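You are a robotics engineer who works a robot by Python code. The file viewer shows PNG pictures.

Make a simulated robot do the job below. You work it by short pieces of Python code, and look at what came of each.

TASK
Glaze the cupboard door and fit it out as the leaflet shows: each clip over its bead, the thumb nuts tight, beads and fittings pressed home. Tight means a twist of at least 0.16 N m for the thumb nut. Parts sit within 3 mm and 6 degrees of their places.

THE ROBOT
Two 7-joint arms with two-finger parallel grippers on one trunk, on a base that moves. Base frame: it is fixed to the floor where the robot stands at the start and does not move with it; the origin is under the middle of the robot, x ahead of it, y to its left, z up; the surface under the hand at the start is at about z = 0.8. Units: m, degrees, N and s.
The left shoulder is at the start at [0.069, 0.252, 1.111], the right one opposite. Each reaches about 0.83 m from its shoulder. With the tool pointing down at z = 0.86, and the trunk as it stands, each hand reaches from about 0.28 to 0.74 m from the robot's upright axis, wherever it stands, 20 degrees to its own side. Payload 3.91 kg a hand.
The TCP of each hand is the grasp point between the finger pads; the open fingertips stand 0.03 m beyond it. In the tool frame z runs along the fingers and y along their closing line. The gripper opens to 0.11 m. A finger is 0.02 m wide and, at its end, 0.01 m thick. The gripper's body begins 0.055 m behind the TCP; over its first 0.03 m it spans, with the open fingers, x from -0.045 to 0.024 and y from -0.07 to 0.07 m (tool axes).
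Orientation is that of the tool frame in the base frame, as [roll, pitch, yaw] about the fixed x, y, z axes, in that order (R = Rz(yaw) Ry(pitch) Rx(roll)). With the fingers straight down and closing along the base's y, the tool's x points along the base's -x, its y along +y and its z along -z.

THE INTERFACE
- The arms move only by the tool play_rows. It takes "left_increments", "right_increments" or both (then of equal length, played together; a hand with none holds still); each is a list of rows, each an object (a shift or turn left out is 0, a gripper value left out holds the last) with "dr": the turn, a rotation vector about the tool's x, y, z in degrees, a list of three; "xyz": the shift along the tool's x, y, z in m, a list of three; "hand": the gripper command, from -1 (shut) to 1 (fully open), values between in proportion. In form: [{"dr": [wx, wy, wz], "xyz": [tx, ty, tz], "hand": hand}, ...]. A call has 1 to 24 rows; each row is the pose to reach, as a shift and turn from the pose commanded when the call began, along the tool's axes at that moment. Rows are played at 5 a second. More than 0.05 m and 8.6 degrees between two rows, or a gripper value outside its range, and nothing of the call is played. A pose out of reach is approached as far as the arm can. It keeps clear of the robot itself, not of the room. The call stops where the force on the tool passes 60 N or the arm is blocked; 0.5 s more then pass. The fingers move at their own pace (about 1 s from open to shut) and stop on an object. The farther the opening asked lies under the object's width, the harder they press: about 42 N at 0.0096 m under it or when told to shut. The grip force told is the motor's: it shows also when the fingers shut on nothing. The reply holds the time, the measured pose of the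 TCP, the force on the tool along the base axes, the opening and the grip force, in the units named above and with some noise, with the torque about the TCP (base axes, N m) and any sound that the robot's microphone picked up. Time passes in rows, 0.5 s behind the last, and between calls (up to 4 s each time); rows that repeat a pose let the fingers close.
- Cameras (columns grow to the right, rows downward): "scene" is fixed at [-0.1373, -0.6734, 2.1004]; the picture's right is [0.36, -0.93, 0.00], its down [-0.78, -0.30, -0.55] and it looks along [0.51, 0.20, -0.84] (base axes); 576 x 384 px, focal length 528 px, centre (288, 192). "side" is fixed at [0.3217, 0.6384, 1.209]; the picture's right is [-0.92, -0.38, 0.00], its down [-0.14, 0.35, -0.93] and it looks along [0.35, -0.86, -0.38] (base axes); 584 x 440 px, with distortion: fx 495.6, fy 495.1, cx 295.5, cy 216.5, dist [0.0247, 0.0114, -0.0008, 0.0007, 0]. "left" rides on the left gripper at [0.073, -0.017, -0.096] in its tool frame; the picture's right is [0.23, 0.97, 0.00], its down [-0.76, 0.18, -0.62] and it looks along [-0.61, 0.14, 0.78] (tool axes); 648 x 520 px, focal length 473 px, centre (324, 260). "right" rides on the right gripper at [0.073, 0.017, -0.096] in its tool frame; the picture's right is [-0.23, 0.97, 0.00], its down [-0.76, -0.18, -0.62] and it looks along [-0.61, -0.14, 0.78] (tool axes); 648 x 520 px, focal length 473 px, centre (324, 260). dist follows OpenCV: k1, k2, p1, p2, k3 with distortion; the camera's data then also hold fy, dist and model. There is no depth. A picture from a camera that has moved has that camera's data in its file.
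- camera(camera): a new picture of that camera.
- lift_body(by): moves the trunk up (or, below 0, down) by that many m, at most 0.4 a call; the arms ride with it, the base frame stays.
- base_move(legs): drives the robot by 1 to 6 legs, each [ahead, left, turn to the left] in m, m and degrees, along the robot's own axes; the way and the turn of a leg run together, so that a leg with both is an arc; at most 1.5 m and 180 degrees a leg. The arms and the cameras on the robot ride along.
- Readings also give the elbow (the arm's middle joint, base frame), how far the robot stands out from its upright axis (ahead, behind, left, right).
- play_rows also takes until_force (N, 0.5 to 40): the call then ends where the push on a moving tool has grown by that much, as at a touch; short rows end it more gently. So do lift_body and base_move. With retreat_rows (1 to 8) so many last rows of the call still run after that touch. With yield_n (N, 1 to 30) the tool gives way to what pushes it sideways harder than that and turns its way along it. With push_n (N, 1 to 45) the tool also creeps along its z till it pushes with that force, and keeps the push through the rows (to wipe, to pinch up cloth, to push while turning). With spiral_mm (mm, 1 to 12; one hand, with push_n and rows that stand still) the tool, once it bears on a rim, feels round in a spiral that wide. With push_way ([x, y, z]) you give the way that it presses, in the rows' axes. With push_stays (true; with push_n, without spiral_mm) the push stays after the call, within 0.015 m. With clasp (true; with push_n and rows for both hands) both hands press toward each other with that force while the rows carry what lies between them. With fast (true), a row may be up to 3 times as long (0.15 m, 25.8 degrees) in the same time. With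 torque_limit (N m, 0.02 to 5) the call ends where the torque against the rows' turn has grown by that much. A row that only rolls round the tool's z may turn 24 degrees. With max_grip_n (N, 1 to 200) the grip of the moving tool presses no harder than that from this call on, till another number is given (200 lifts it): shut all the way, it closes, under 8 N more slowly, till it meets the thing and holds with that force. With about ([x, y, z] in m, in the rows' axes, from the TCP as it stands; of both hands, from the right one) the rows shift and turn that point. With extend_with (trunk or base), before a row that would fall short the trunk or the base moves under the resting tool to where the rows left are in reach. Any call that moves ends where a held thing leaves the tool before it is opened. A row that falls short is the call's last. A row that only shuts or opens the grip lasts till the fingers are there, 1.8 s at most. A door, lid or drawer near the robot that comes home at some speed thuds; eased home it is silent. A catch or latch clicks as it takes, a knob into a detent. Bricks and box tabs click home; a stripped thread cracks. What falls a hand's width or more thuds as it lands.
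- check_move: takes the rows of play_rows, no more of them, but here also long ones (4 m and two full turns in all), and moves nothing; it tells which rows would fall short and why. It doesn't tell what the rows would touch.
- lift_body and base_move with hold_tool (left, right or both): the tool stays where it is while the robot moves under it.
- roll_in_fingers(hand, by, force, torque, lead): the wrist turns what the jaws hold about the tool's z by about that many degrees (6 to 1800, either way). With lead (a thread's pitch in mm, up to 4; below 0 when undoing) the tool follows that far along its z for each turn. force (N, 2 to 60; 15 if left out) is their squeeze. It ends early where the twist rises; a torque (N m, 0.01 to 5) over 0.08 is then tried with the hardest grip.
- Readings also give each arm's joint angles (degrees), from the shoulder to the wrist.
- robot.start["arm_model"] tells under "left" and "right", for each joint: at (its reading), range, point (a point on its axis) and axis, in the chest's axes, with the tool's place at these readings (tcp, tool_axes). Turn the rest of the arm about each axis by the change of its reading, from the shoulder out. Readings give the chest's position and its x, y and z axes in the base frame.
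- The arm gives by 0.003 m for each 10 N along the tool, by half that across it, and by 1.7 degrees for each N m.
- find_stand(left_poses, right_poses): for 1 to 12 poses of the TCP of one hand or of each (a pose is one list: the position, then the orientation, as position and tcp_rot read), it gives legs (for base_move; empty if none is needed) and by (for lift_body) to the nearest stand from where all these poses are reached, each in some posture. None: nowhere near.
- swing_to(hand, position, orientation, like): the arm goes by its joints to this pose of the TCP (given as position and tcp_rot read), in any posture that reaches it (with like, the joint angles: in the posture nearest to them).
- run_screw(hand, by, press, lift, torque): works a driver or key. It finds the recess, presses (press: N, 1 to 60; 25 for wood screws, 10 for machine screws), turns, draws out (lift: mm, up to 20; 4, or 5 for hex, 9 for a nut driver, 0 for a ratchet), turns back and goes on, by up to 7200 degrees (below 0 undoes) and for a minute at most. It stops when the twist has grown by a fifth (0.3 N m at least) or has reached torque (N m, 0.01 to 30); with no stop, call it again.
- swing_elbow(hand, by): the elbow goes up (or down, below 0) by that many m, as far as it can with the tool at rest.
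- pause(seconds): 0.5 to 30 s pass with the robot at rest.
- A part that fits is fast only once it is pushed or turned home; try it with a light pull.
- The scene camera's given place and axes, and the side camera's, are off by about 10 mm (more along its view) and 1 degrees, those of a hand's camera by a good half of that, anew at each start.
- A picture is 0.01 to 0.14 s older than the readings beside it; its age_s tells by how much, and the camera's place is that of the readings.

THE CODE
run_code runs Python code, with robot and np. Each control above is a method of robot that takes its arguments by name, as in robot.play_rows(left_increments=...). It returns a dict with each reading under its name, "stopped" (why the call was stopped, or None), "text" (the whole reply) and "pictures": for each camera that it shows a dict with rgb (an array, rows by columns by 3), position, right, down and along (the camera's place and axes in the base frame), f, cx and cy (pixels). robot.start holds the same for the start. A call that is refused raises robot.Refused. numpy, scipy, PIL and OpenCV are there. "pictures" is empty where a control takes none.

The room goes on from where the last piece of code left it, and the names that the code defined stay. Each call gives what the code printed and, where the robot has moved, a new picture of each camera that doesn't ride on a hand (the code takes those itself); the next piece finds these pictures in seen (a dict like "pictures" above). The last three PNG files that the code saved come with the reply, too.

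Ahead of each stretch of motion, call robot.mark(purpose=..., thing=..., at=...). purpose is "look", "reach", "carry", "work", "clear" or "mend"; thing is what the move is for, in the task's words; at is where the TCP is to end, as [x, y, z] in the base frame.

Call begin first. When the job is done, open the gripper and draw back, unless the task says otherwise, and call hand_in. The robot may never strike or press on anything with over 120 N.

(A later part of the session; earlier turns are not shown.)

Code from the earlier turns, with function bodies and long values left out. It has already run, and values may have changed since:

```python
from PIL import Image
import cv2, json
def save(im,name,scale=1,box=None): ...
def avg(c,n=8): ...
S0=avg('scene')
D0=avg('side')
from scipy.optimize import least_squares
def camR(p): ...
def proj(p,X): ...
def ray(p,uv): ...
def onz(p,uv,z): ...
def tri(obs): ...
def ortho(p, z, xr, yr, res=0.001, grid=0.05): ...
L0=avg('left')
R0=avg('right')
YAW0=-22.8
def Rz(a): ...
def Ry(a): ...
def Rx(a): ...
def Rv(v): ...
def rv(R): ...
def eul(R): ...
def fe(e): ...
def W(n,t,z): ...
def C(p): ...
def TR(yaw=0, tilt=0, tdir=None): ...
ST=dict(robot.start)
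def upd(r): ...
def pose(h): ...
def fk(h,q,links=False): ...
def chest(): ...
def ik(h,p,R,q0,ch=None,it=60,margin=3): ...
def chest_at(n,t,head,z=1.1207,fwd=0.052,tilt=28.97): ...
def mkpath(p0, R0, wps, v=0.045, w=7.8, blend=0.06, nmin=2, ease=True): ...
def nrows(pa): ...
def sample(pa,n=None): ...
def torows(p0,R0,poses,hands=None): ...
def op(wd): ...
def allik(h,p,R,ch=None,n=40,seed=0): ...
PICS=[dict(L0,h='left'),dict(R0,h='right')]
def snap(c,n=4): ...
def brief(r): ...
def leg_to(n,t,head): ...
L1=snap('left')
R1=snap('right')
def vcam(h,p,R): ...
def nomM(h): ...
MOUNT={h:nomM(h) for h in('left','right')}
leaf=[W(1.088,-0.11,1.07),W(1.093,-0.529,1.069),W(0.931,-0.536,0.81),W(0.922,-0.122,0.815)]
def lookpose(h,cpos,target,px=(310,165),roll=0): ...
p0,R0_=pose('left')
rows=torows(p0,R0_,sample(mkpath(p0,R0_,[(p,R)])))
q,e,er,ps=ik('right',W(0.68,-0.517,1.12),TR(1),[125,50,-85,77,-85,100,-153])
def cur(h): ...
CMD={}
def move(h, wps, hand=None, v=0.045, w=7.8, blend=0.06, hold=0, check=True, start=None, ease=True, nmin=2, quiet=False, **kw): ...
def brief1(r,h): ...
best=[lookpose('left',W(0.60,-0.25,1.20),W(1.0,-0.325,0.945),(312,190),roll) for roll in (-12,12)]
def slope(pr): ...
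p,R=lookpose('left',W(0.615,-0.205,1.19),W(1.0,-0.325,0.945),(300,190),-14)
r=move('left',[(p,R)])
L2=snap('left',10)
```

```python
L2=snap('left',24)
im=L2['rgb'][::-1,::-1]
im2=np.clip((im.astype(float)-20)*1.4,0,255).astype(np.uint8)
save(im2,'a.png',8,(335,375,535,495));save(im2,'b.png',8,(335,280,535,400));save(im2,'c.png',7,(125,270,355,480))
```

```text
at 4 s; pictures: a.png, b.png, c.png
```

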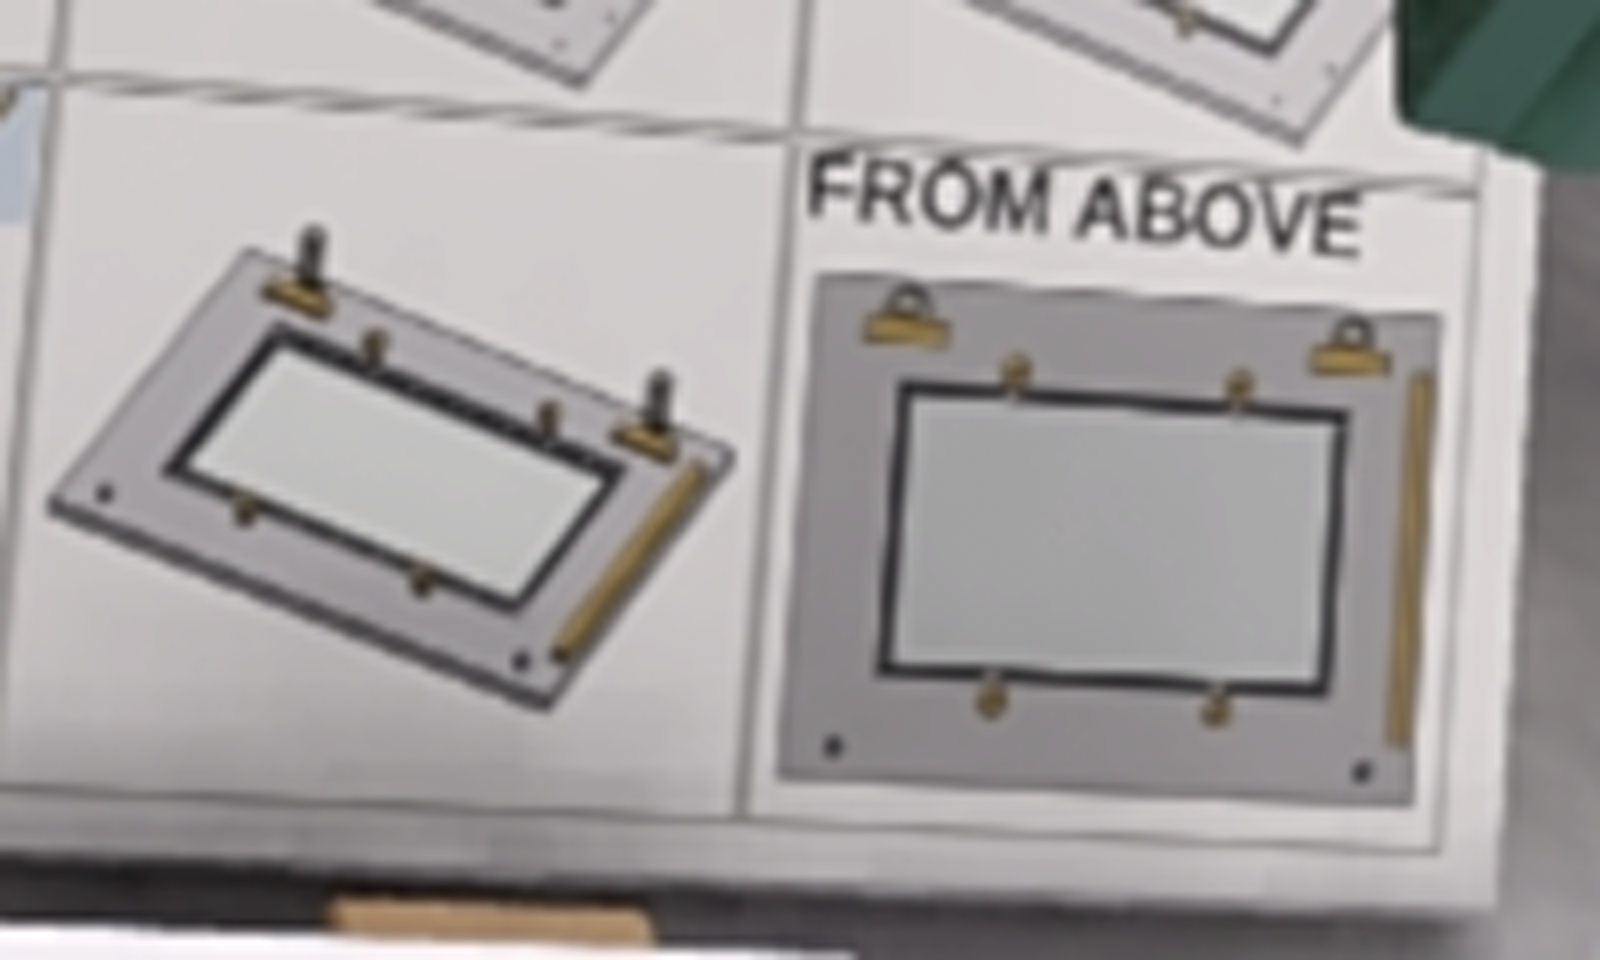

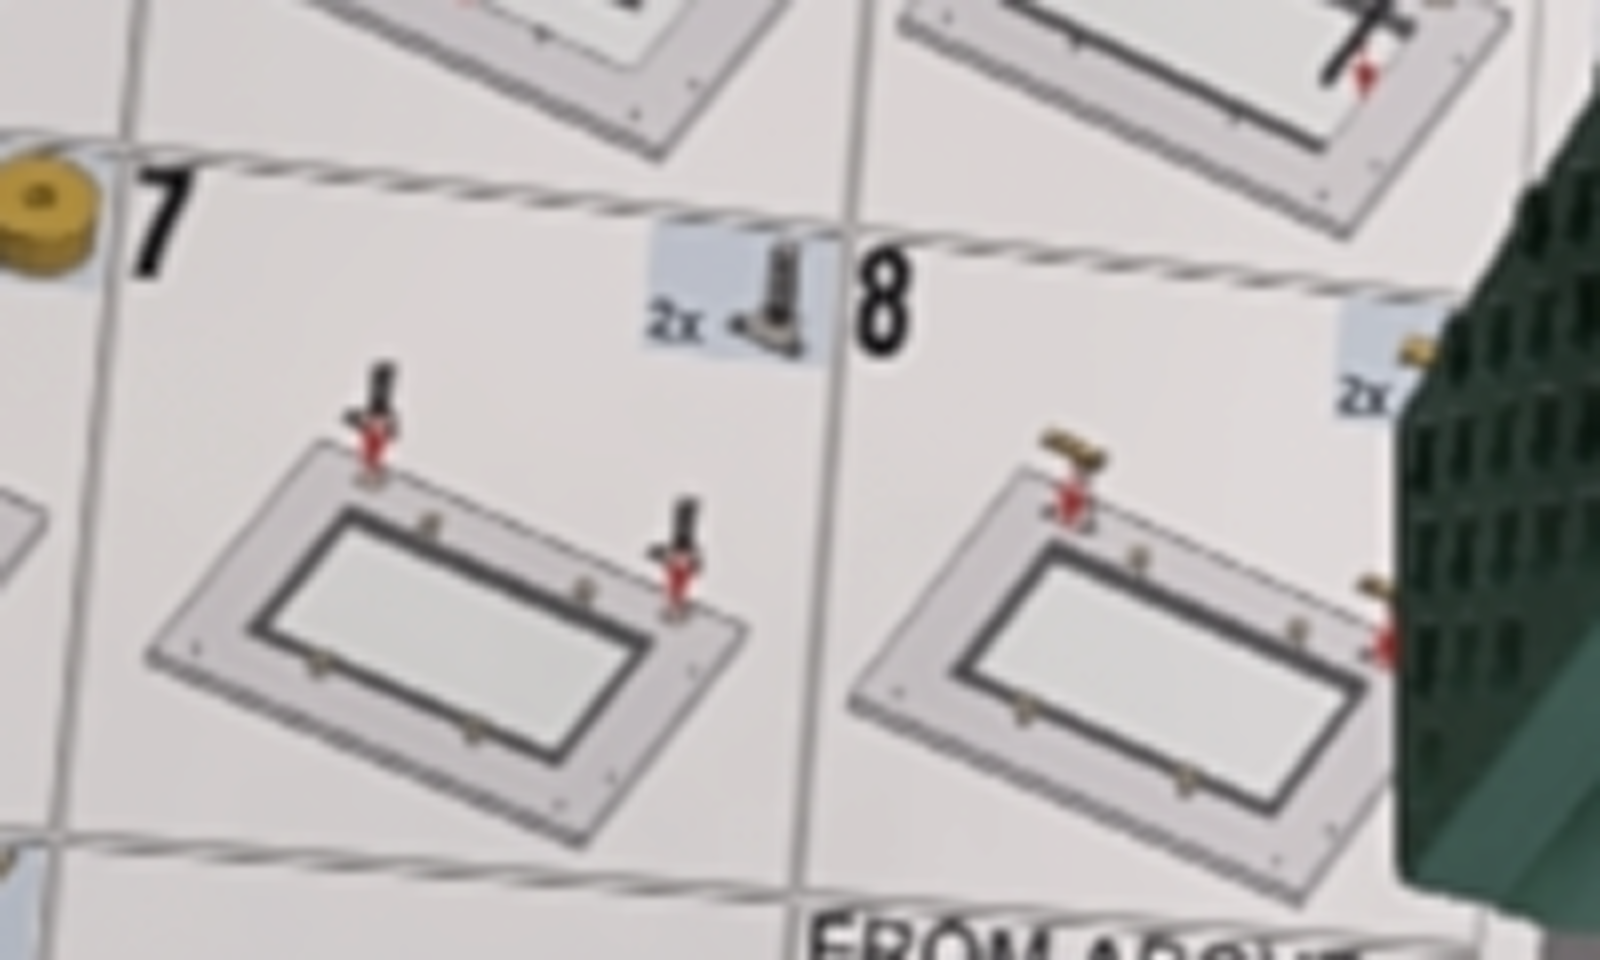

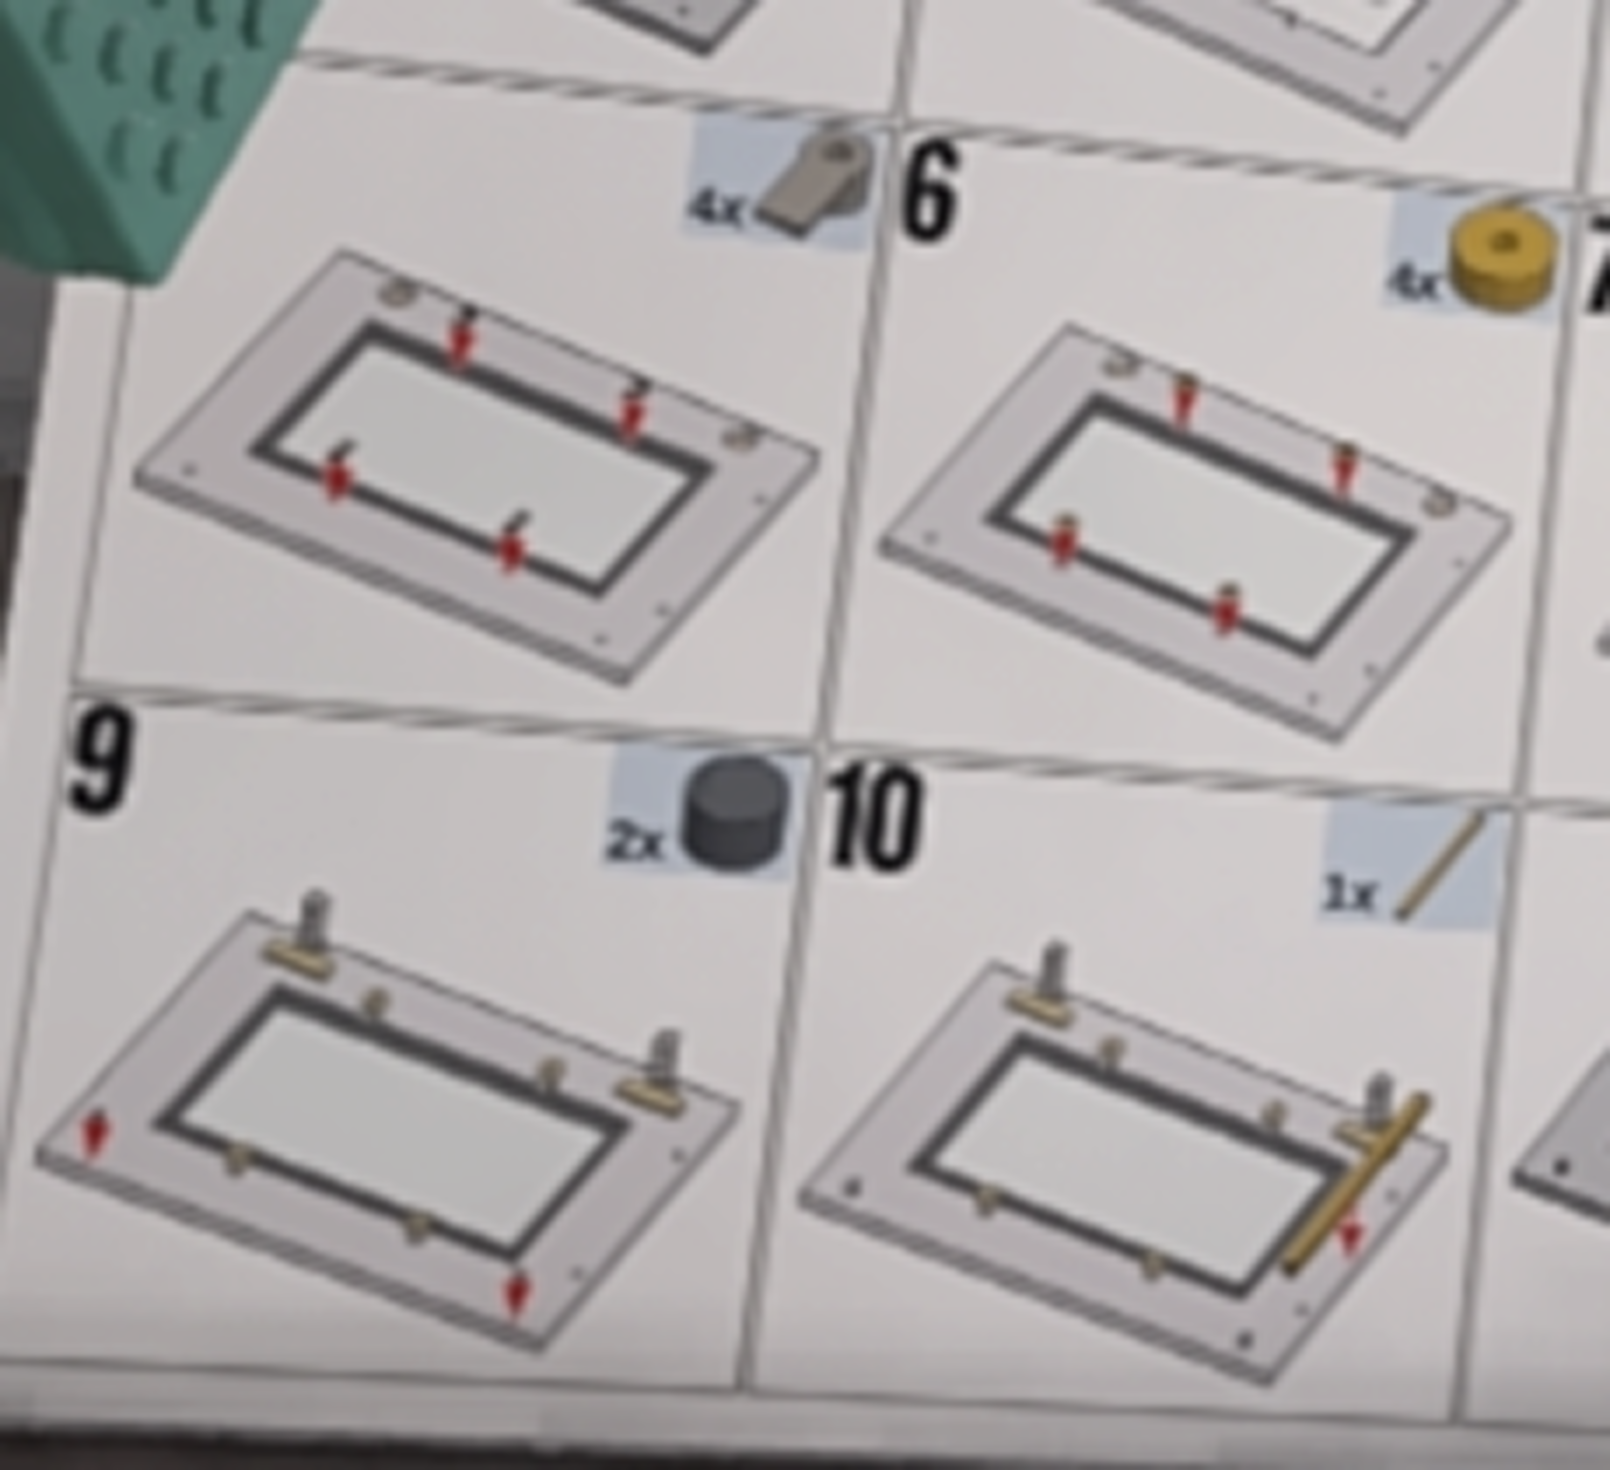

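```python
print(r['text'])
p,R=cur('right');print(p,eul(R),R1['tcp'][0],eul(R1['tcp'][1]))
p,R=cur('left');print(p,eul(R))
R2=snap('right');print(R2['position'],R1['position'])
# did the picture of the resting right hand shift?
g=lambda p:cv2.cvtColor(p['rgb'],cv2.COLOR_RGB2GRAY).astype(np.float32)
print(cv2.phaseCorrelate(g(R1)[20:280,160:500].copy(),g(R2)[20:280,160:500].copy()))
for h,p in (('left',L0),('right',R0)):
    m,M=MOUNT[h]; R=camR(p).T@M; print(np.asarray(p['position'])-R@m,eul(R),robot.start[h+'_position'],robot.start[h+'_tcp_rot'])
print(robot.start['pictures'].keys())
```

```text
time: 3.9
left_position: [0.5767, -0.4927, 1.1394]
left_tcp_rot: [-174.9, 28.7, 140.8]
left_contact_force: [0.1, 0.5, -0.4]
left_wrist_torque: [0.01, -0.01, 0.01]
left_opening: 0.11
left_gripper_force: 0.1
left_joint angles: [140.0, -0.8, -86.1, 65.4, -94.3, 82.8, -121.2]
left_elbow: [0.5411, -0.1241, 1.2328]
right_position: [0.1797, -0.616, 1.1571]
right_tcp_rot: [-180.0, 0.1, 148.7]
right_contact_force: [-0.3, -0.4, -0.3]
right_wrist_torque: [0.0, 0.0, -0.03]
right_opening: 0.1102
right_gripper_force: 0.0
right_joint angles: [36.2, 113.7, 23.9, 119.0, -53.1, 103.4, -143.0]
right_elbow: [-0.1183, -0.6247, 1.2573]
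left joints allow a turn about the tool's z of: [50.0, -290.0]
trunk travel left (down, up): [-0.375, 0.139]
robot x, y, heading: [0.1022, -0.1085, -31.3]
stands out: [0.634, 0.299, 0.308, 0.631]
chest position: [0.1486, -0.1367, 1.1228]
chest axes: [[0.7478, -0.4559, -0.4827], [0.5206, 0.8538, 0.0001], [0.412, -0.2514, 0.8758]]
[ 0.1779 -0.6185  1.158 ] [-179.9561   -0.0162  148.5676] [ 0.18   -0.6162  1.1569] [-180.     0.1  148.7]
[ 0.5768 -0.491   1.1382] [-174.9814   28.8819  140.8378]
[ 0.1245 -0.5659  1.254 ] [ 0.1248 -0.5662  1.2538]
((0.16226589885752674, 0.07917244720849226), 0.9821444166050036)
[ 0.4332 -0.0062  1.1367] [-179.8599   -0.0886 -179.896 ] [0.4328, -0.0063, 1.1355] [179.9, -0.1, -179.8]
[ 0.3271 -0.3934  1.1577] [-179.9808    0.0054 -179.9363] [0.3265, -0.3928, 1.1573] [179.9, 0.0, 179.9]
dict_keys(['scene', 'right', 'left', 'side'])
at 4 s; pictures: none, as the robot has not moved
```

```python
I3=np.eye(3)
for h in('left','right'):
    vc=vcam(h,np.zeros(3),I3)
    print(h,[(x,y,proj(vc,[x,y,0.03]).round(1).tolist()) for y in(-0.055,0.055) for x in(0.01,-0.01)])
def crop(p,c,r=20,s=10,marks=None,gain=None,step=10):
    im=p['rgb'] if isinstance(p,dict) else p
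    x0=int(round(c[0]))-r;y0=int(round(c[1]))-r
    pad=np.pad(im,((200,200),(200,200),(0,0)))
    a=pad[y0+200:y0+200+2*r,x0+200:x0+200+2*r].astype(np.float32)
    if gain=='auto':
        lo,hi=np.percentile(a,0.5),np.percentile(a,99.5); a=(a-lo)/(hi-lo+1e-6)*255
    elif gain: a=255*(a/255)**gain
    a=cv2.resize(np.clip(a,0,255).astype(np.uint8),None,fx=s,fy=s,interpolation=cv2.INTER_CUBIC)
    for x in range((x0//step+1)*step,x0+2*r,step):
        cv2.line(a,((x-x0)*s,0),((x-x0)*s,8),(255,255,0),1);cv2.putText(a,str(x),((x-x0)*s-12,20),0,0.4,(255,255,0),1)
    for y in range((y0//step+1)*step,y0+2*r,step):
        cv2.line(a,(0,(y-y0)*s),(8,(y-y0)*s),(255,255,0),1);cv2.putText(a,str(y),(10,(y-y0)*s+4),0,0.4,(255,255,0),1)
    if marks is not None:
        for m in np.reshape(marks,(-1,2)):
            if np.isfinite(m).all() and abs(m).max()<5000: cv2.circle(a,(int(round((m[0]-x0)*s)),int(round((m[1]-y0)*s))),2,(255,0,0),-1)
    return a
def mont(ims,name,nc=3):
    h=max(i.shape[0] for i in ims)+4;w=max(i.shape[1] for i in ims)+4;nr=(len(ims)+nc-1)//nc
    M=np.zeros((nr*h,nc*w,3),np.uint8)
    for k,i in enumerate(ims): M[k//nc*h:k//nc*h+i.shape[0],k%nc*w:k%nc*w+i.shape[1]]=i
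    Image.fromarray(M).save(name)
vl=vcam('left',np.zeros(3),I3);vr=vcam('right',np.zeros(3),I3)
tips=np.array([[x,y,0.03] for y in(-0.055,0.055) for x in(0.01,-0.01)])
mont([crop(L2,(130,160),45,7,proj(vl,tips)),crop(L2,(495,232),45,7,proj(vl,tips)),crop(R1,(125,215),45,7,proj(vr,tips)),crop(R1,(535,125),45,7,proj(vr,tips))],'a.png',2)
```

```text
left [(0.01, -0.055, [139.4, 125.8]), (-0.01, -0.055, [140.1, 187.3]), (0.01, 0.055, [503.8, 202.7]), (-0.01, 0.055, [476.6, 252.3])]
right [(0.01, -0.055, [144.2, 202.7]), (-0.01, -0.055, [171.4, 252.3]), (0.01, 0.055, [508.6, 125.8]), (-0.01, 0.055, [507.9, 187.3])]
at 4 s; pictures: a.png
```

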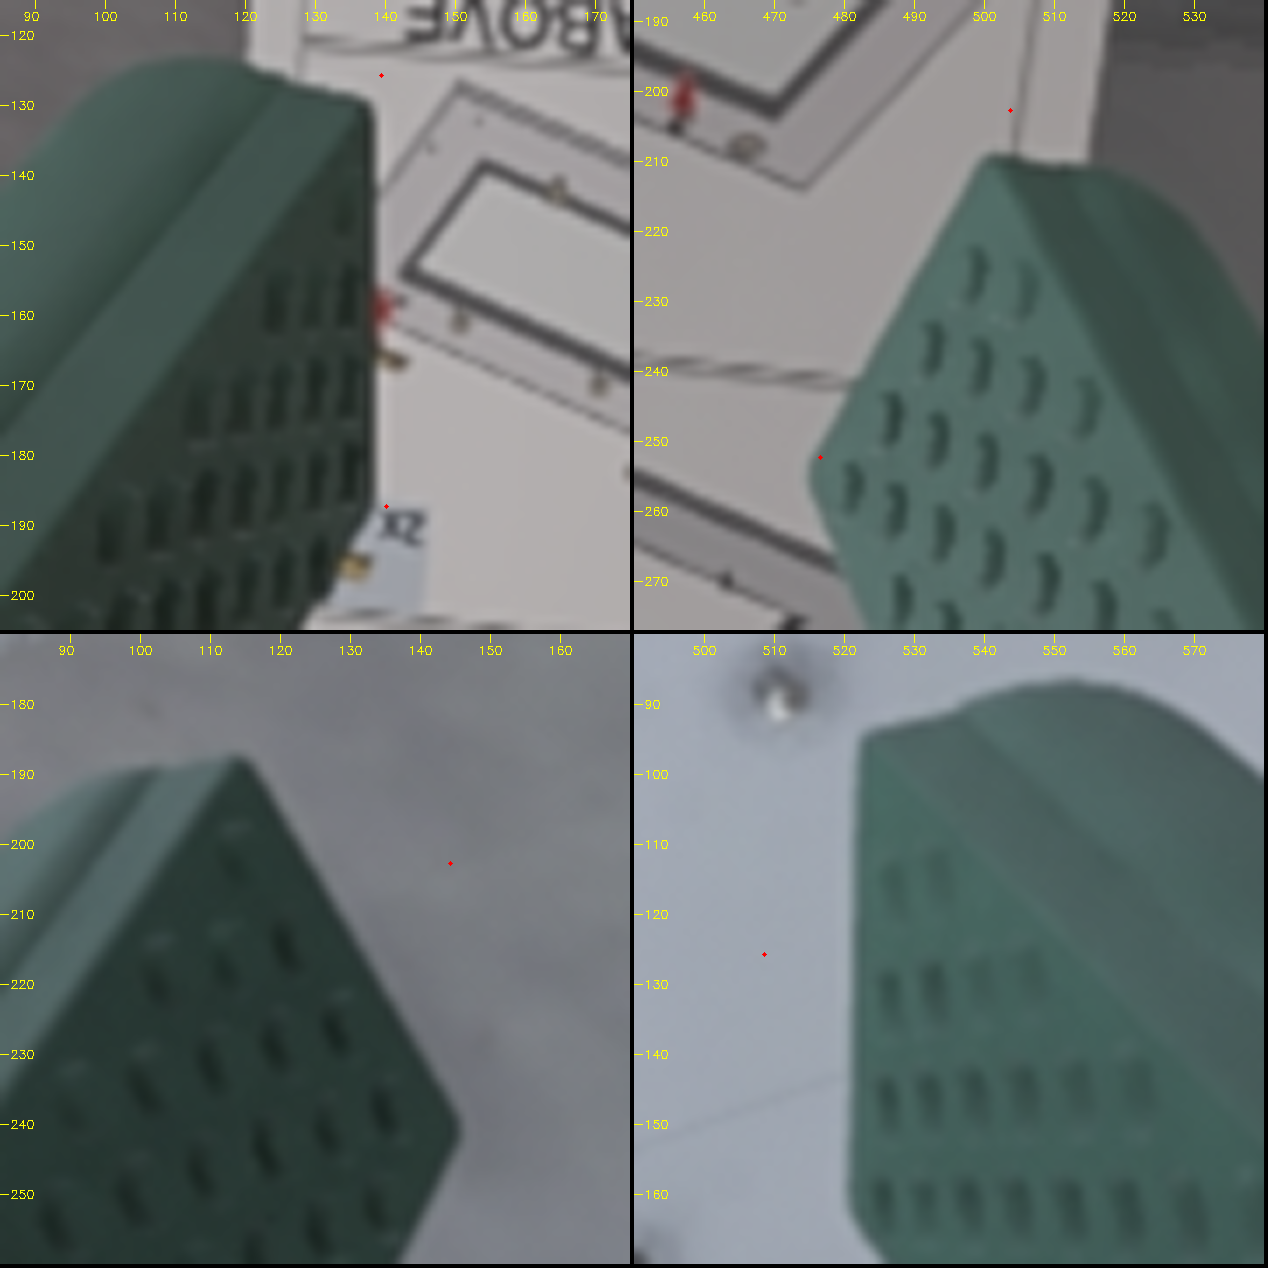

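```python
from scipy.ndimage import map_coordinates, gaussian_filter
class Fit:
    def __init__(s): s.v={};s.pr={}
    def add(s,k,x,sig=None,mean=None):
        x=np.atleast_1d(np.array(x,float)); s.v[k]=x.copy()
        if sig is not None: s.pr[k]=((x.copy() if mean is None else np.atleast_1d(np.array(mean,float))),np.broadcast_to(np.array(sig,float),x.shape))
    def solve(s,fun,free=None,**kw):
        ks=[k for k in s.v if free is None or k in free]; sz=[len(s.v[k]) for k in ks]; ix=np.r_[0,np.cumsum(sz)]
        def un(x):
            d=dict(s.v)
            for i,k in enumerate(ks): d[k]=x[ix[i]:ix[i+1]]
            return d
        def f(x):
            d=un(x); return np.concatenate([np.ravel(a) for a in fun(d)]+[(d[k]-s.pr[k][0])/s.pr[k][1] for k in ks if k in s.pr])
        o=least_squares(f,np.concatenate([s.v[k] for k in ks]),x_scale='jac',loss='soft_l1',f_scale=2.0,**kw)
        s.v=un(o.x); cov=np.linalg.pinv(o.jac.T@o.jac); sd=np.sqrt(np.diag(cov)); s.sd={k:sd[ix[i]:ix[i+1]] for i,k in enumerate(ks)}; return o
def setcam(p,pos,M):
    q=dict(p);q['position']=pos;q['right'],q['down'],q['along']=M;return q
def mountcam(h,d):
    m,M=MOUNT[h]; x=d['m'+h]; return m+x[:3],Rv(x[3:])@M
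def tcp_of(p):
    m,M=MOUNT[p['h']]; R=camR(p).T@M; return np.asarray(p['position'])-R@m,R
def cal(p,d=None):
    d=d or B.v
    h=p['h']
    if h in('scene','side'):
        x=d['m'+h]; return setcam(p,np.asarray(p['position'])+x[:3],Rv(x[3:])@camR(p))
    pp,R=p['tcp']; x=d.get('e%d'%p['i'],np.zeros(6)); pp=pp+x[:3];R=Rv(x[3:])@R
    m,M=mountcam(h,d); return setcam(p,pp+R@m,M@R.T)
def toolcam(h,d=None):
    m,M=mountcam(h,d or B.v); return setcam(dict(f=472.9,cx=324.,cy=260.,h=h),m,M)
for i,p in enumerate(PICS): p['i']=i
L0=PICS[0];R0=PICS[1];S0['h']='scene';D0['h']='side'
for p in(L0,R0): p['tcp']=(np.array(robot.start[p['h']+'_position']),fe(robot.start[p['h']+'_tcp_rot']))
S1=snap('scene',8);D1=snap('side',8)
B=Fit()
for h in('left','right'): B.add('m'+h,np.zeros(6),[.008]*3+[.7]*3)
for h in('scene','side'): B.add('m'+h,np.zeros(6),[.015]*3+[1.2]*3)
for p in(L0,R0,L1,R1,L2): B.add('e%d'%p['i'],np.zeros(6),[.001]*3+[.12]*3)
B.add('tip',[0.0095,0.055,0.03],[0.0005,0.0004,0.0007])
B.add('door',[0.70,-0.138,0,0.843])       # centre n,t, yaw, top z
B.add('dim',[0.195,0.283,0.116,0.204],0.02)    # half sizes outer n,t; inner n,t
B.add('hole',[0.175,0.204],0.02)
def DW(d,u,v,w=0):
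    c=d['door']; return W(c[0],c[1],c[3])+np.stack(np.broadcast_arrays(u,v,w),-1)@Rz(YAW0+c[2]).T
def lm(d,k):
    a,b,c,e=d['dim']
    T={'NL':(-a,b),'NR':(-a,-b),'FL':(a,b),'FR':(a,-b),'iNL':(-c,e),'iNR':(-c,-e),'iFL':(c,e),'iFR':(c,-e),'holeL':(d['hole'][0],d['hole'][1]),'holeR':(d['hole'][0],-d['hole'][1])}
    return DW(d,*T[k]) if k in T else d[k]
OBS=[(L1,{'iNR':(45,13.5),'iNL':(560.5,64),'iFL':(475.5,280.5),'iFR':(105,255),'holeR':(116.5,294.5),'holeL':(460.5,317),'nutB':(358,370.3)}),
(R0,{'NR':(77,23),'FR':(123.5,354),'iNR':(180.5,135.5),'iFR':(184.5,316),'holeR':(186,348),'nutD':(29.5,5)}),
(R1,{'NR':(447.5,77.5),'iFR':(574,304),'nutD':(392,89),'paneTN':(350,257),'bufR':(327.5,247)}),
(L0,{'NL':(230.5,104)}),
(L2,{'FR':(206.3,25),'nutB':(592,120.7),'nutC':(538,136.3),'lTL':(491.3,364.3),'lTR':(110,303.3)}),
(S0,{'FL':(267.7,115),'NL':(170,191.3),'FR':(412,222),'NR':(315.6,323.6),'iFR':(371,223.4),'iNR':(314.4,279.8),'iFL':(267.5,143.7),'holeR':(383.8,209.8),'holeL':(280.5,132.8),'nutD':(329.8,340),'nutB':(335.7,130.2),'lTL':(380.3,72),'lTR':(515,155.8),'paneTN':(355,323),'bufR':(405.8,331)}),
(D0,{'FL':(201.5,193.75),'NL':(341.25,252),'NR':(492.4,178.4),'iFR':(367.4,158.4),'iFL':(254,194.2),'holeR':(350,154.2),'holeL':(236.8,187.5),'nutD':(500.3,185.2),'nutB':(232.4,175.5),'nutC':(238.8,169.6),'lTL':(235,68.4),'lTR':(340,59),'bufR':(467.2,163.2)})]
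for k in['nutB','nutC','nutD','paneTN','bufR','lTL','lTR']:
    B.add(k,tri([(p,o[k]) for p,o in OBS if k in o])[0])
TIPS={'left':[(138.6,129.6),(138.6,188.0),(500.2,208.3),(474.3,254.8)],'right':[(114.5,186.5),(146.3,241.0),(522.5,94.0),(520.5,161.5)]}
def res_pts(d):
    out=[]
    for p,o in OBS:
        out.append((proj(cal(p,d),np.array([lm(d,k) for k in o]))-np.array(list(o.values())))/0.6)
    a,b,c=d['tip']
    for h in TIPS: out.append((proj(toolcam(h,d),np.array([[x,y,c] for y in(-b,b) for x in(a,-a)]))-np.array(TIPS[h]))/0.6)
    return out
o=B.solve(res_pts)
for k in B.v: print(k,C(B.v[k]) if len(B.v[k])==3 and k!='tip' else B.v[k],B.sd[k])
for a in res_pts(B.v): print((a*0.6).round(1).tolist())
```

```text
mleft [ 0.0015 -0.001  -0.0001  0.187  -0.4793  0.3757] [0.0007 0.0006 0.0011 0.1932 0.2071 0.0784]
mright [-0.0136 -0.0002  0.0089 -0.5078  0.1828 -0.4378] [0.0006 0.0005 0.0011 0.1696 0.1806 0.0926]
mscene [ 0.0032  0.0018  0.0021  0.0305 -0.346  -0.2501] [0.0051 0.0064 0.0059 0.2242 0.2728 0.1473]
mside [-0.0026  0.0111 -0.0015  0.4381 -0.6156  0.2073] [0.0035 0.0041 0.0034 0.1447 0.1663 0.1229]
e0 [ 0.0003 -0.0004  0.0002 -0.0341 -0.0279 -0.0045] [0.0009 0.0009 0.001  0.1165 0.1129 0.1195]
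e1 [ 0.0001 -0.0002  0.0003 -0.0061  0.0101  0.1166] [0.0008 0.0008 0.0009 0.1078 0.1093 0.1077]
e2 [ 0.0001  0.0006 -0.0001  0.026  -0.0581  0.0117] [0.0007 0.0008 0.0008 0.1046 0.1072 0.0894]
e3 [-0.0003 -0.0001  0.0002 -0.0209  0.0353 -0.0961] [0.0008 0.0009 0.0009 0.1128 0.109  0.1101]
e5 [-0.0002  0.0001 -0.0006  0.0028  0.0734  0.014 ] [0.0009 0.0009 0.0009 0.1018 0.1095 0.1045]
tip [0.0095 0.0552 0.0298] [0.0001 0.0004 0.0007]
door [ 0.705  -0.1406 -0.1332  0.8335] [0.0016 0.0011 0.1021 0.002 ]
dim [0.1993 0.2819 0.1169 0.2025] [0.0008 0.001  0.0005 0.0008]
hole [0.1752 0.2014] [0.0009 0.0009]
nutB [ 1.0269 -0.0414  0.805 ] [0.0031 0.0017 0.0025]
nutC [ 1.0569 -0.0867  0.805 ] [0.0034 0.0019 0.0026]
nutD [ 0.5048 -0.4693  0.8071] [0.0012 0.0015 0.0025]
paneTN [ 0.5025 -0.5199  1.0367] [0.0025 0.0022 0.0043]
bufR [ 0.6532 -0.5919  0.8033] [0.0017 0.0023 0.0029]
lTL [ 1.0944 -0.1185  1.0619] [0.0033 0.0017 0.0018]
lTR [ 1.0938 -0.5402  1.0608] [0.0028 0.0029 0.002 ]
[[0.1, -0.3], [-0.3, 0.2], [0.3, -0.0], [0.2, -0.2], [-0.3, 0.3], [0.1, -0.0], [0.2, 0.1]]
[[-0.7, -0.3], [0.1, -0.2], [0.1, 0.2], [0.1, 0.1], [0.2, 0.1], [0.2, 0.3]]
[[1.0, 0.3], [-0.4, 0.0], [-0.6, -0.5], [-0.0, -0.0], [-0.1, 0.3]]
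[[-0.1, 0.1]]
[[0.1, -0.1], [-0.1, -0.1], [-0.0, -0.1], [-0.1, 0.0], [0.1, 0.1]]
[[0.0, 0.2], [-0.1, 0.0], [0.2, -0.1], [0.4, -0.3], [0.1, 0.0], [0.1, 0.5], [-0.3, -0.1], [0.0, 0.3], [0.2, 0.3], [-0.1, -0.2], [0.1, -0.1], [-0.1, -0.5], [0.0, 0.2], [-0.0, -0.2], [-0.5, 0.1]]
[[-0.2, -0.4], [0.1, 0.5], [0.6, -0.1], [-0.5, 0.0], [-0.4, -0.1], [-0.1, 0.1], [0.3, 0.1], [-0.4, -0.9], [0.1, -0.0], [-0.1, -0.2], [0.3, 0.4], [0.2, 0.1], [0.1, 0.4]]
[[-0.1, 0.1], [0.0, -0.3], [0.1, 0.2], [-0.1, 0.0]]
[[0.3, 0.2], [-0.2, -0.5], [-0.4, -0.5], [0.4, 0.8]]
at 4 s; pictures: none, as the robot has not moved
```

```python
mont([crop(S0,(460,210),20,12,gain='auto'),crop(S0,(350,338),24,10,gain='auto'),crop(D0,(388,80),20,12,gain='auto'),crop(D0,(512,175),20,12,gain='auto'),crop(R1,(350,257),20,12),crop(R1,(340,112),20,12),crop(L1,(60,25),24,10,gain=0.5),crop(L1,(548,72),24,10,gain=0.5),crop(L1,(468,270),24,10,gain=0.5)],'a.png',3)
```

```text
at 4 s; pictures: a.png
```

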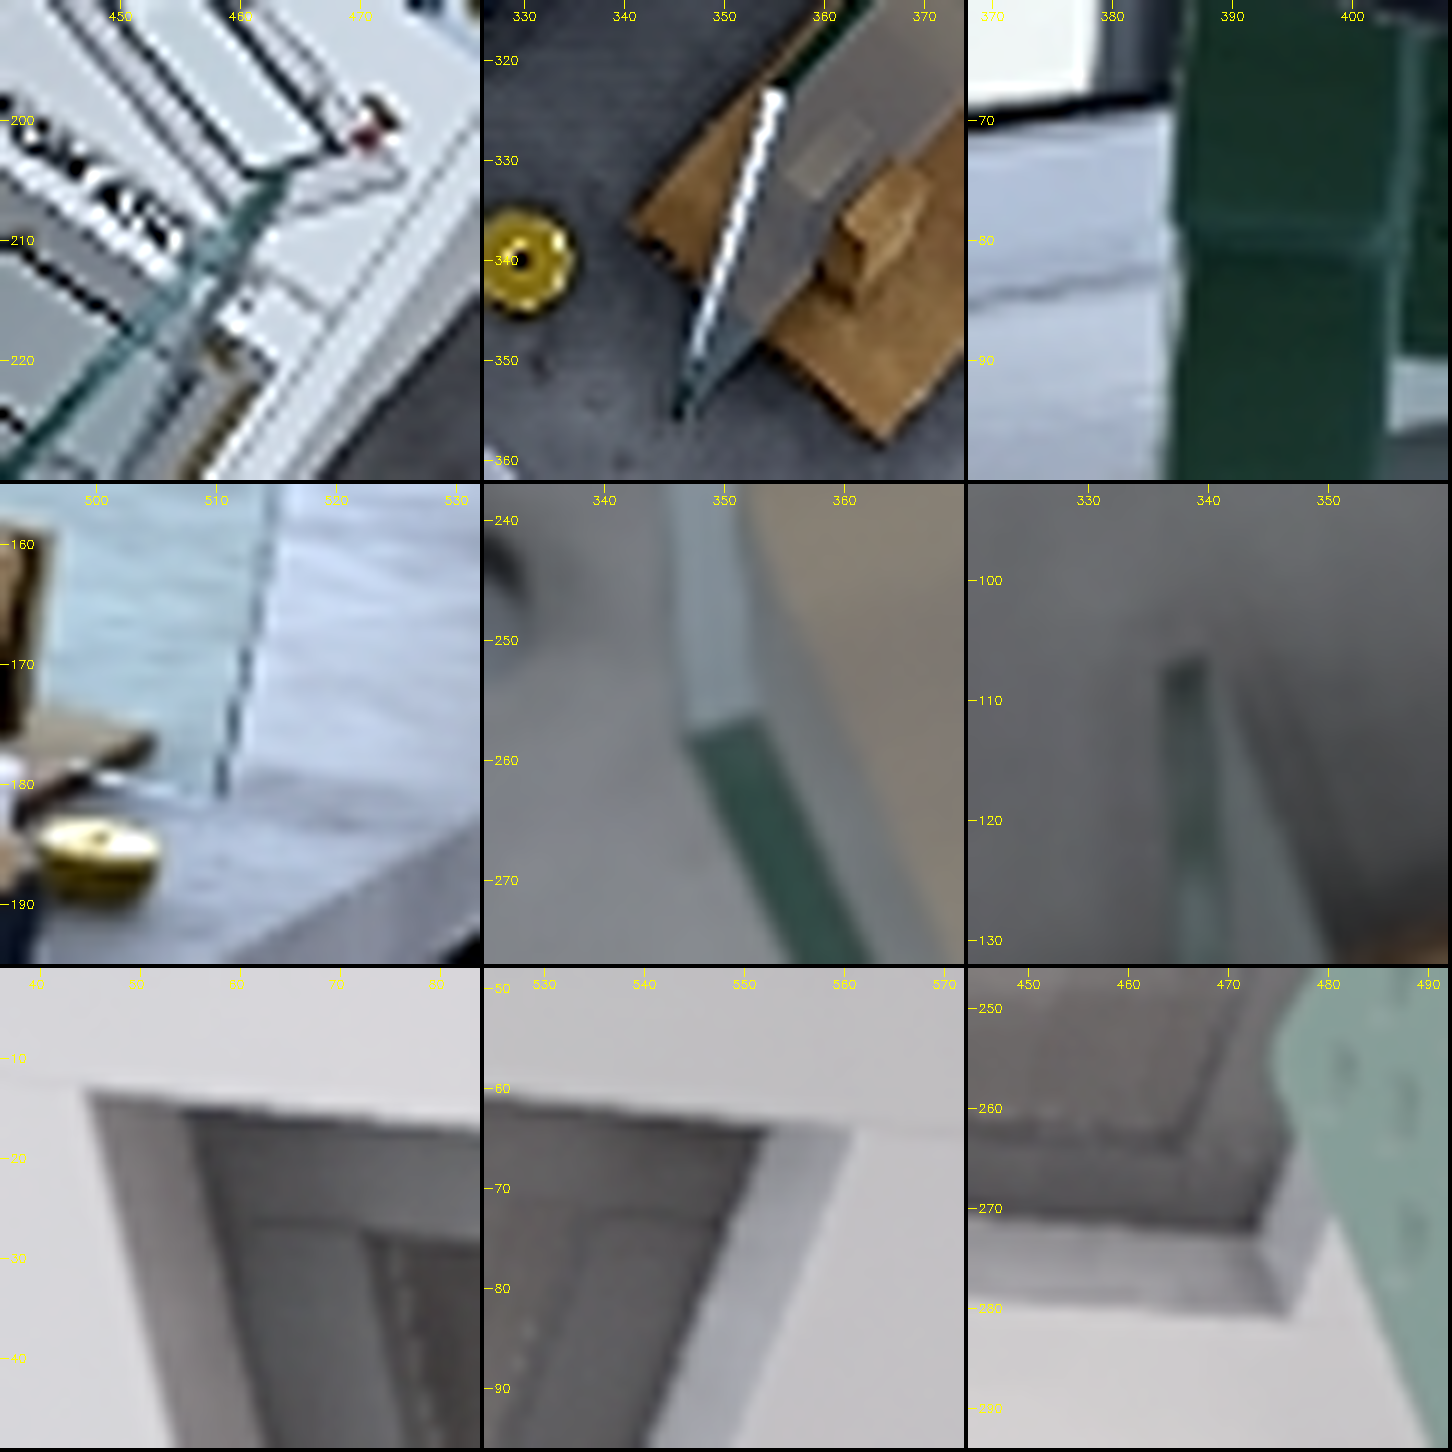

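```python
def Dl(X,d=None):
    d=d or B.v; c=d['door']; return (np.asarray(X)-W(c[0],c[1],c[3]))@Rz(YAW0+c[2])
def D(u,v,w=0): return DW(B.v,u,v,w)
cS,cD,cL1,cR1=cal(S0),cal(D0),cal(L1),cal(R1)
TN=tri([(cS,(355,322.6)),(cR1,(349.8,257.3))]);BN=tri([(cS,(345.7,356)),(cR1,(338,106.8)),(cD,(510.2,181))]);TF=tri([(cS,(463.2,204.7)),(cD,(385.3,78.5))])
for x in(TN,BN,TF): print(C(x[0]),x[1])
print(np.linalg.norm(TN[0]-BN[0]),np.linalg.norm(TN[0]-TF[0]))
print('top edge',[C(onz(cR1,uv,TN[0][2])) for uv in[(346.6,258.4),(353.1,256.3),(359,277),(391,346)]])
for z in(-0.010,-0.012,-0.014,-0.016):
    print(z,[Dl(onz(cL1,uv,B.v['door'][3]+z)).round(4).tolist() for uv in[(473,272.7),(54.2,15.2),(552.6,64),(71.8,27.4),(534.8,72.3)]])
im=D1['rgb'].astype(np.float32)
mont([crop(D0,(365,162),20,12,gain='auto'),crop(D0,(338,256),20,12,gain='auto'),crop(D0,(120,293),40,6,gain='auto'),crop(D0,(300,295),20,12,gain='auto')],'a.png',2)
```

```text
[ 0.5026 -0.5198  1.0371] [array([0. , 0.1]), array([0.4, 0.2])]
[ 0.5024 -0.5224  0.8039] [array([-0.3, -0.3]), array([-1.7, -0.4]), array([-0.4, -0.1])]
[ 0.9091 -0.5222  1.0225] [array([-0.3,  1.4]), array([-0.9, -0.7])]
0.23318159463788798 0.4067308598921399
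top edge [array([ 0.5025, -0.5218,  1.0371]), array([ 0.5025, -0.518 ,  1.0371]), array([ 0.5178, -0.52  ,  1.0371]), array([ 0.581 , -0.5204,  1.0371])]
-0.01 [[0.1141, 0.201, -0.01], [-0.1137, -0.2009, -0.01], [-0.114, 0.2013, -0.01], [-0.106, -0.1894, -0.01], [-0.1062, 0.189, -0.01]]
-0.012 [[0.1158, 0.202, -0.012], [-0.1132, -0.2019, -0.012], [-0.1135, 0.2023, -0.012], [-0.1055, -0.1903, -0.012], [-0.1056, 0.1899, -0.012]]
-0.014 [[0.1174, 0.203, -0.014], [-0.1127, -0.2029, -0.014], [-0.113, 0.2033, -0.014], [-0.1049, -0.1912, -0.014], [-0.1051, 0.1909, -0.014]]
-0.016 [[0.119, 0.204, -0.016], [-0.1122, -0.2039, -0.016], [-0.1125, 0.2042, -0.016], [-0.1044, -0.1922, -0.016], [-0.1046, 0.1918, -0.016]]
at 4 s; pictures: a.png
```

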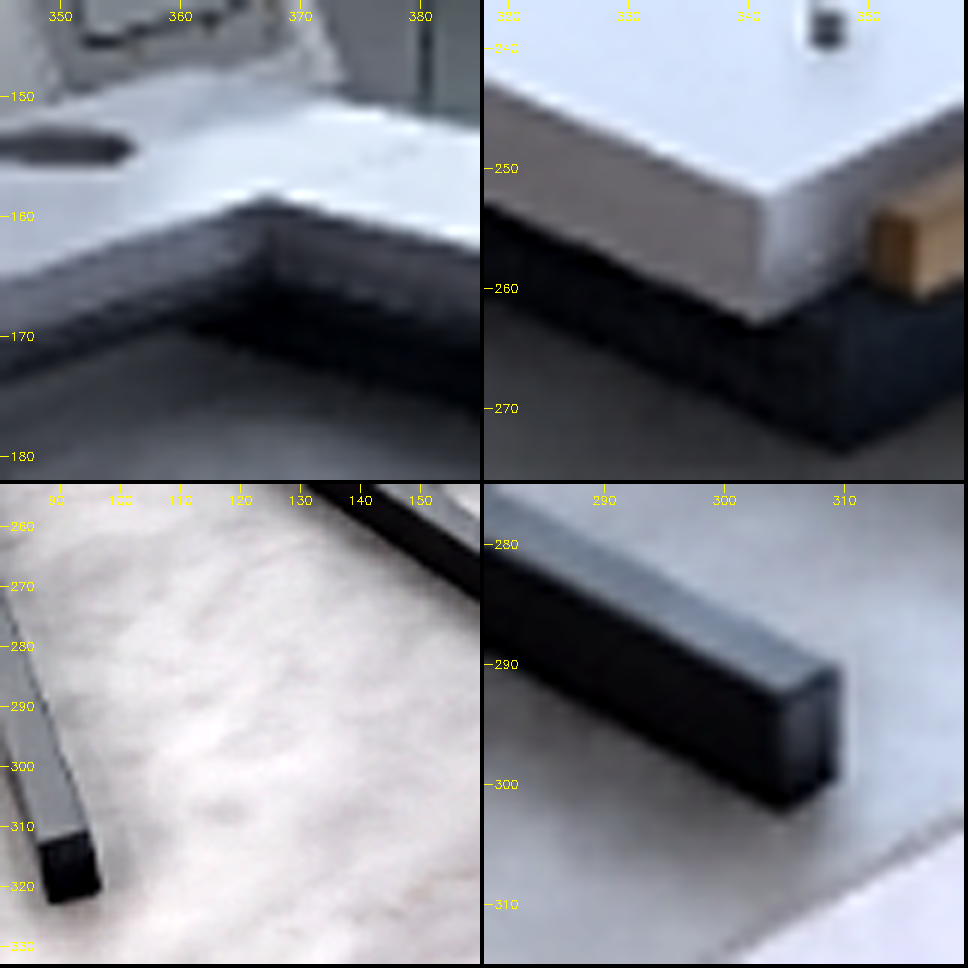

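```python
def vc(h,p,R):
    m,M=mountcam(h,B.v); return setcam(dict(f=472.9,cx=324.,cy=260.),p+R@m,M@R.T)
keyp=np.array([D(0.117,0.2025,0),D(-0.117,0.2025,0),D(0.117,0.0,0),D(0.0,0.2,0.18)])
for pos,yaw,tilt in [((0.60,0.14,1.06),-15,8),((0.60,0.12,1.08),-20,5),((0.62,0.13,1.06),-20,5)]:
    p,R=W(*pos),TR(yaw,tilt); v=vc('left',p,R); print(C(v['position']),proj(v,keyp).round(0).tolist(),ik('left',p,R,ST['left_joint angles'])[:3])
for z in(1.10,1.12):
    q,e,er,ps=ik('right',W(0.7025,-0.520,z),TR(0),[125,50,-85,77,-85,100,-153]);print(q,e,er,[C(x).round(2) for x in ps[3:]])
    q,e,er,ps=ik('right',W(0.7025,-0.520,z),TR(0),[140,45,-105,60,-75,100,-160]);print(q,e,er,[C(x).round(2) for x in ps[3:]])
    q,e,er,ps=ik('right',W(0.7025,-0.520,z),TR(0),[140,45,-105,60,105,-100,20]);print(q,e,er,[C(x).round(2) for x in ps[3:]])
q=[140,45,-105,60,-75,100,-160]
for name,p,R in [('grasp',W(0.7025,-0.52,1.021),TR(0)),('lift',W(0.7025,-0.52,1.10),TR(0)),('mid',W(0.68,-0.33,1.12),TR(-45,15,0)),('hover',W(0.69,-0.14,1.04),TR(-90,32,0)),('in',W(0.70,-0.14,1.0),TR(-90,32,0)),('low',W(0.58,-0.14,0.89),TR(-90,32,0))]:
    q,e,er,ps=ik('right',p,R,q); print(name,q.round(0),round(e,4),round(er,1),C(ps[3]).round(2))
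```

```text
[0.5112 0.1452 1.1448] [[253.0, 247.0], [200.0, -39.0], [42.0, 246.0], [169.0, 337.0]] (array([ 136.4903,   60.8492,  -84.6141,  123.2896,  -77.9405,   98.0922, -122.7337]), np.float64(9.380445378312948e-05), np.float64(0.009947475118814641))
[0.5162 0.1313 1.1693] [[294.0, 254.0], [237.0, -17.0], [95.0, 267.0], [233.0, 324.0]] (array([ 137.2406,   55.7175,  -82.7121,  118.9492,  -73.7145,  101.3054, -125.8778]), np.float64(8.18362870234834e-06), np.float64(0.0011227836213071431))
[0.5362 0.1413 1.1493] [[278.0, 253.0], [207.0, -45.0], [68.0, 268.0], [195.0, 332.0]] (array([ 135.255 ,   56.8141,  -84.8742,  116.8596,  -77.0796,   99.3176, -129.8676]), np.float64(1.1107592244961944e-05), np.float64(0.0013876114212926485))
[ 132.9468   38.1789  -82.2189   56.3787  -90.0056  109.4904 -169.    ] 0.002186005602519068 0.7759463510820745 [array([ 0.41, -0.54,  1.19]), array([ 0.51, -0.55,  1.22]), array([ 0.7 , -0.52,  1.29]), array([ 0.7 , -0.52,  1.23])]
[ 132.9468   38.1789  -82.2189   56.3787  -90.0056  109.4904 -169.    ] 0.0021860056025184795 0.7759463510822229 [array([ 0.41, -0.54,  1.19]), array([ 0.51, -0.55,  1.22]), array([ 0.7 , -0.52,  1.29]), array([ 0.7 , -0.52,  1.23])]
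[ 142.3571   37.2548 -103.0224   54.974   104.3836 -101.8337    8.5219] 0.00016186411612203317 0.025587864481096515 [array([ 0.4 , -0.54,  1.22]), array([ 0.5 , -0.55,  1.25]), array([ 0.7 , -0.52,  1.29]), array([ 0.7 , -0.52,  1.23])]
[ 134.837    37.2482  -81.99     54.8174  -90.0056  111.0765 -169.    ] 0.004091538952137874 1.4099972032131203 [array([ 0.41, -0.54,  1.2 ]), array([ 0.51, -0.55,  1.23]), array([ 0.7 , -0.52,  1.31]), array([ 0.7 , -0.52,  1.25])]
[ 134.837    37.2482  -81.99     54.8174  -90.0056  111.0765 -169.    ] 0.004091538952138207 1.409997203213091 [array([ 0.41, -0.54,  1.2 ]), array([ 0.51, -0.55,  1.23]), array([ 0.7 , -0.52,  1.31]), array([ 0.7 , -0.52,  1.25])]
[ 143.769    35.6587 -102.7397   51.7998  104.5867 -104.0371    7.1154] 1.156558664884817e-05 0.0029578902183872956 [array([ 0.4 , -0.53,  1.23]), array([ 0.5 , -0.55,  1.26]), array([ 0.7 , -0.52,  1.31]), array([ 0.7 , -0.52,  1.25])]
grasp [ 136.   41. -105.   63.  -77.   93. -168.] 0.0001 0.0 [ 0.4  -0.55  1.19]
lift [ 133.   38.  -82.   56.  -90.  109. -169.] 0.0022 0.8 [ 0.41 -0.54  1.19]
mid [134.  35. -78.  89. -89. 100. -89.] 0.0 0.0 [ 0.42 -0.53  1.19]
hover [ 127.   15.  -85.   98. -112.   87.  -16.] 0.0 0.0 [ 0.48 -0.43  1.16]
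in [ 124.   15.  -88.   97. -116.   84.  -15.] 0.0 0.0 [ 0.49 -0.43  1.14]
low [ 114.   19.  -98.  122. -130.   88.    7.] 0.0001 0.0 [ 0.48 -0.45  1.08]
at 4 s; pictures: none, as the robot has not moved
```

```python
PG=(W(0.66,-0.520,1.125),TR(0))
qg,e,er,ps=ik('right',*PG,[140,45,-100,65,-78,100,-160]);print(qg,e,er)
q0=np.array(ST['right_joint angles']);cp,cR=chest()
for s in np.linspace(0,1,9):
    p,R,ps,_=fk('right',q0+(qg-q0)*s,True); print(round(s,2),C(cp+cR@p).round(3),'z axis',C(cR@R[:,2]).round(2),'elbow',C(cp+cR@ps[3]).round(2))
```

```text
[ 144.9508   44.5868  -98.5755   67.1524  -76.6371  106.2261 -165.4912] 5.246487689740118e-05 0.009944705272095122
0.0 [ 0.404 -0.499  1.159] z axis [-0.  0. -1.] elbow [ 0.13 -0.62  1.26]
0.12 [ 0.41  -0.548  1.144] z axis [ 0.08  0.16 -0.98] elbow [ 0.12 -0.64  1.21]
0.25 [ 0.427 -0.579  1.115] z axis [ 0.13  0.31 -0.94] elbow [ 0.13 -0.65  1.16]
0.38 [ 0.459 -0.59   1.083] z axis [ 0.14  0.42 -0.9 ] elbow [ 0.16 -0.65  1.12]
0.5 [ 0.504 -0.581  1.058] z axis [ 0.11  0.48 -0.87] elbow [ 0.2  -0.65  1.1 ]
0.62 [ 0.552 -0.56   1.047] z axis [ 0.05  0.47 -0.88] elbow [ 0.26 -0.64  1.1 ]
0.75 [ 0.597 -0.536  1.052] z axis [ 0.    0.39 -0.92] elbow [ 0.31 -0.62  1.12]
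0.88 [ 0.635 -0.52   1.077] z axis [-0.02  0.23 -0.97] elbow [ 0.35 -0.6   1.16]
1.0 [ 0.66  -0.52   1.125] z axis [ 0. -0. -1.] elbow [ 0.37 -0.57  1.22]
at 4 s; pictures: none, as the robot has not moved
```

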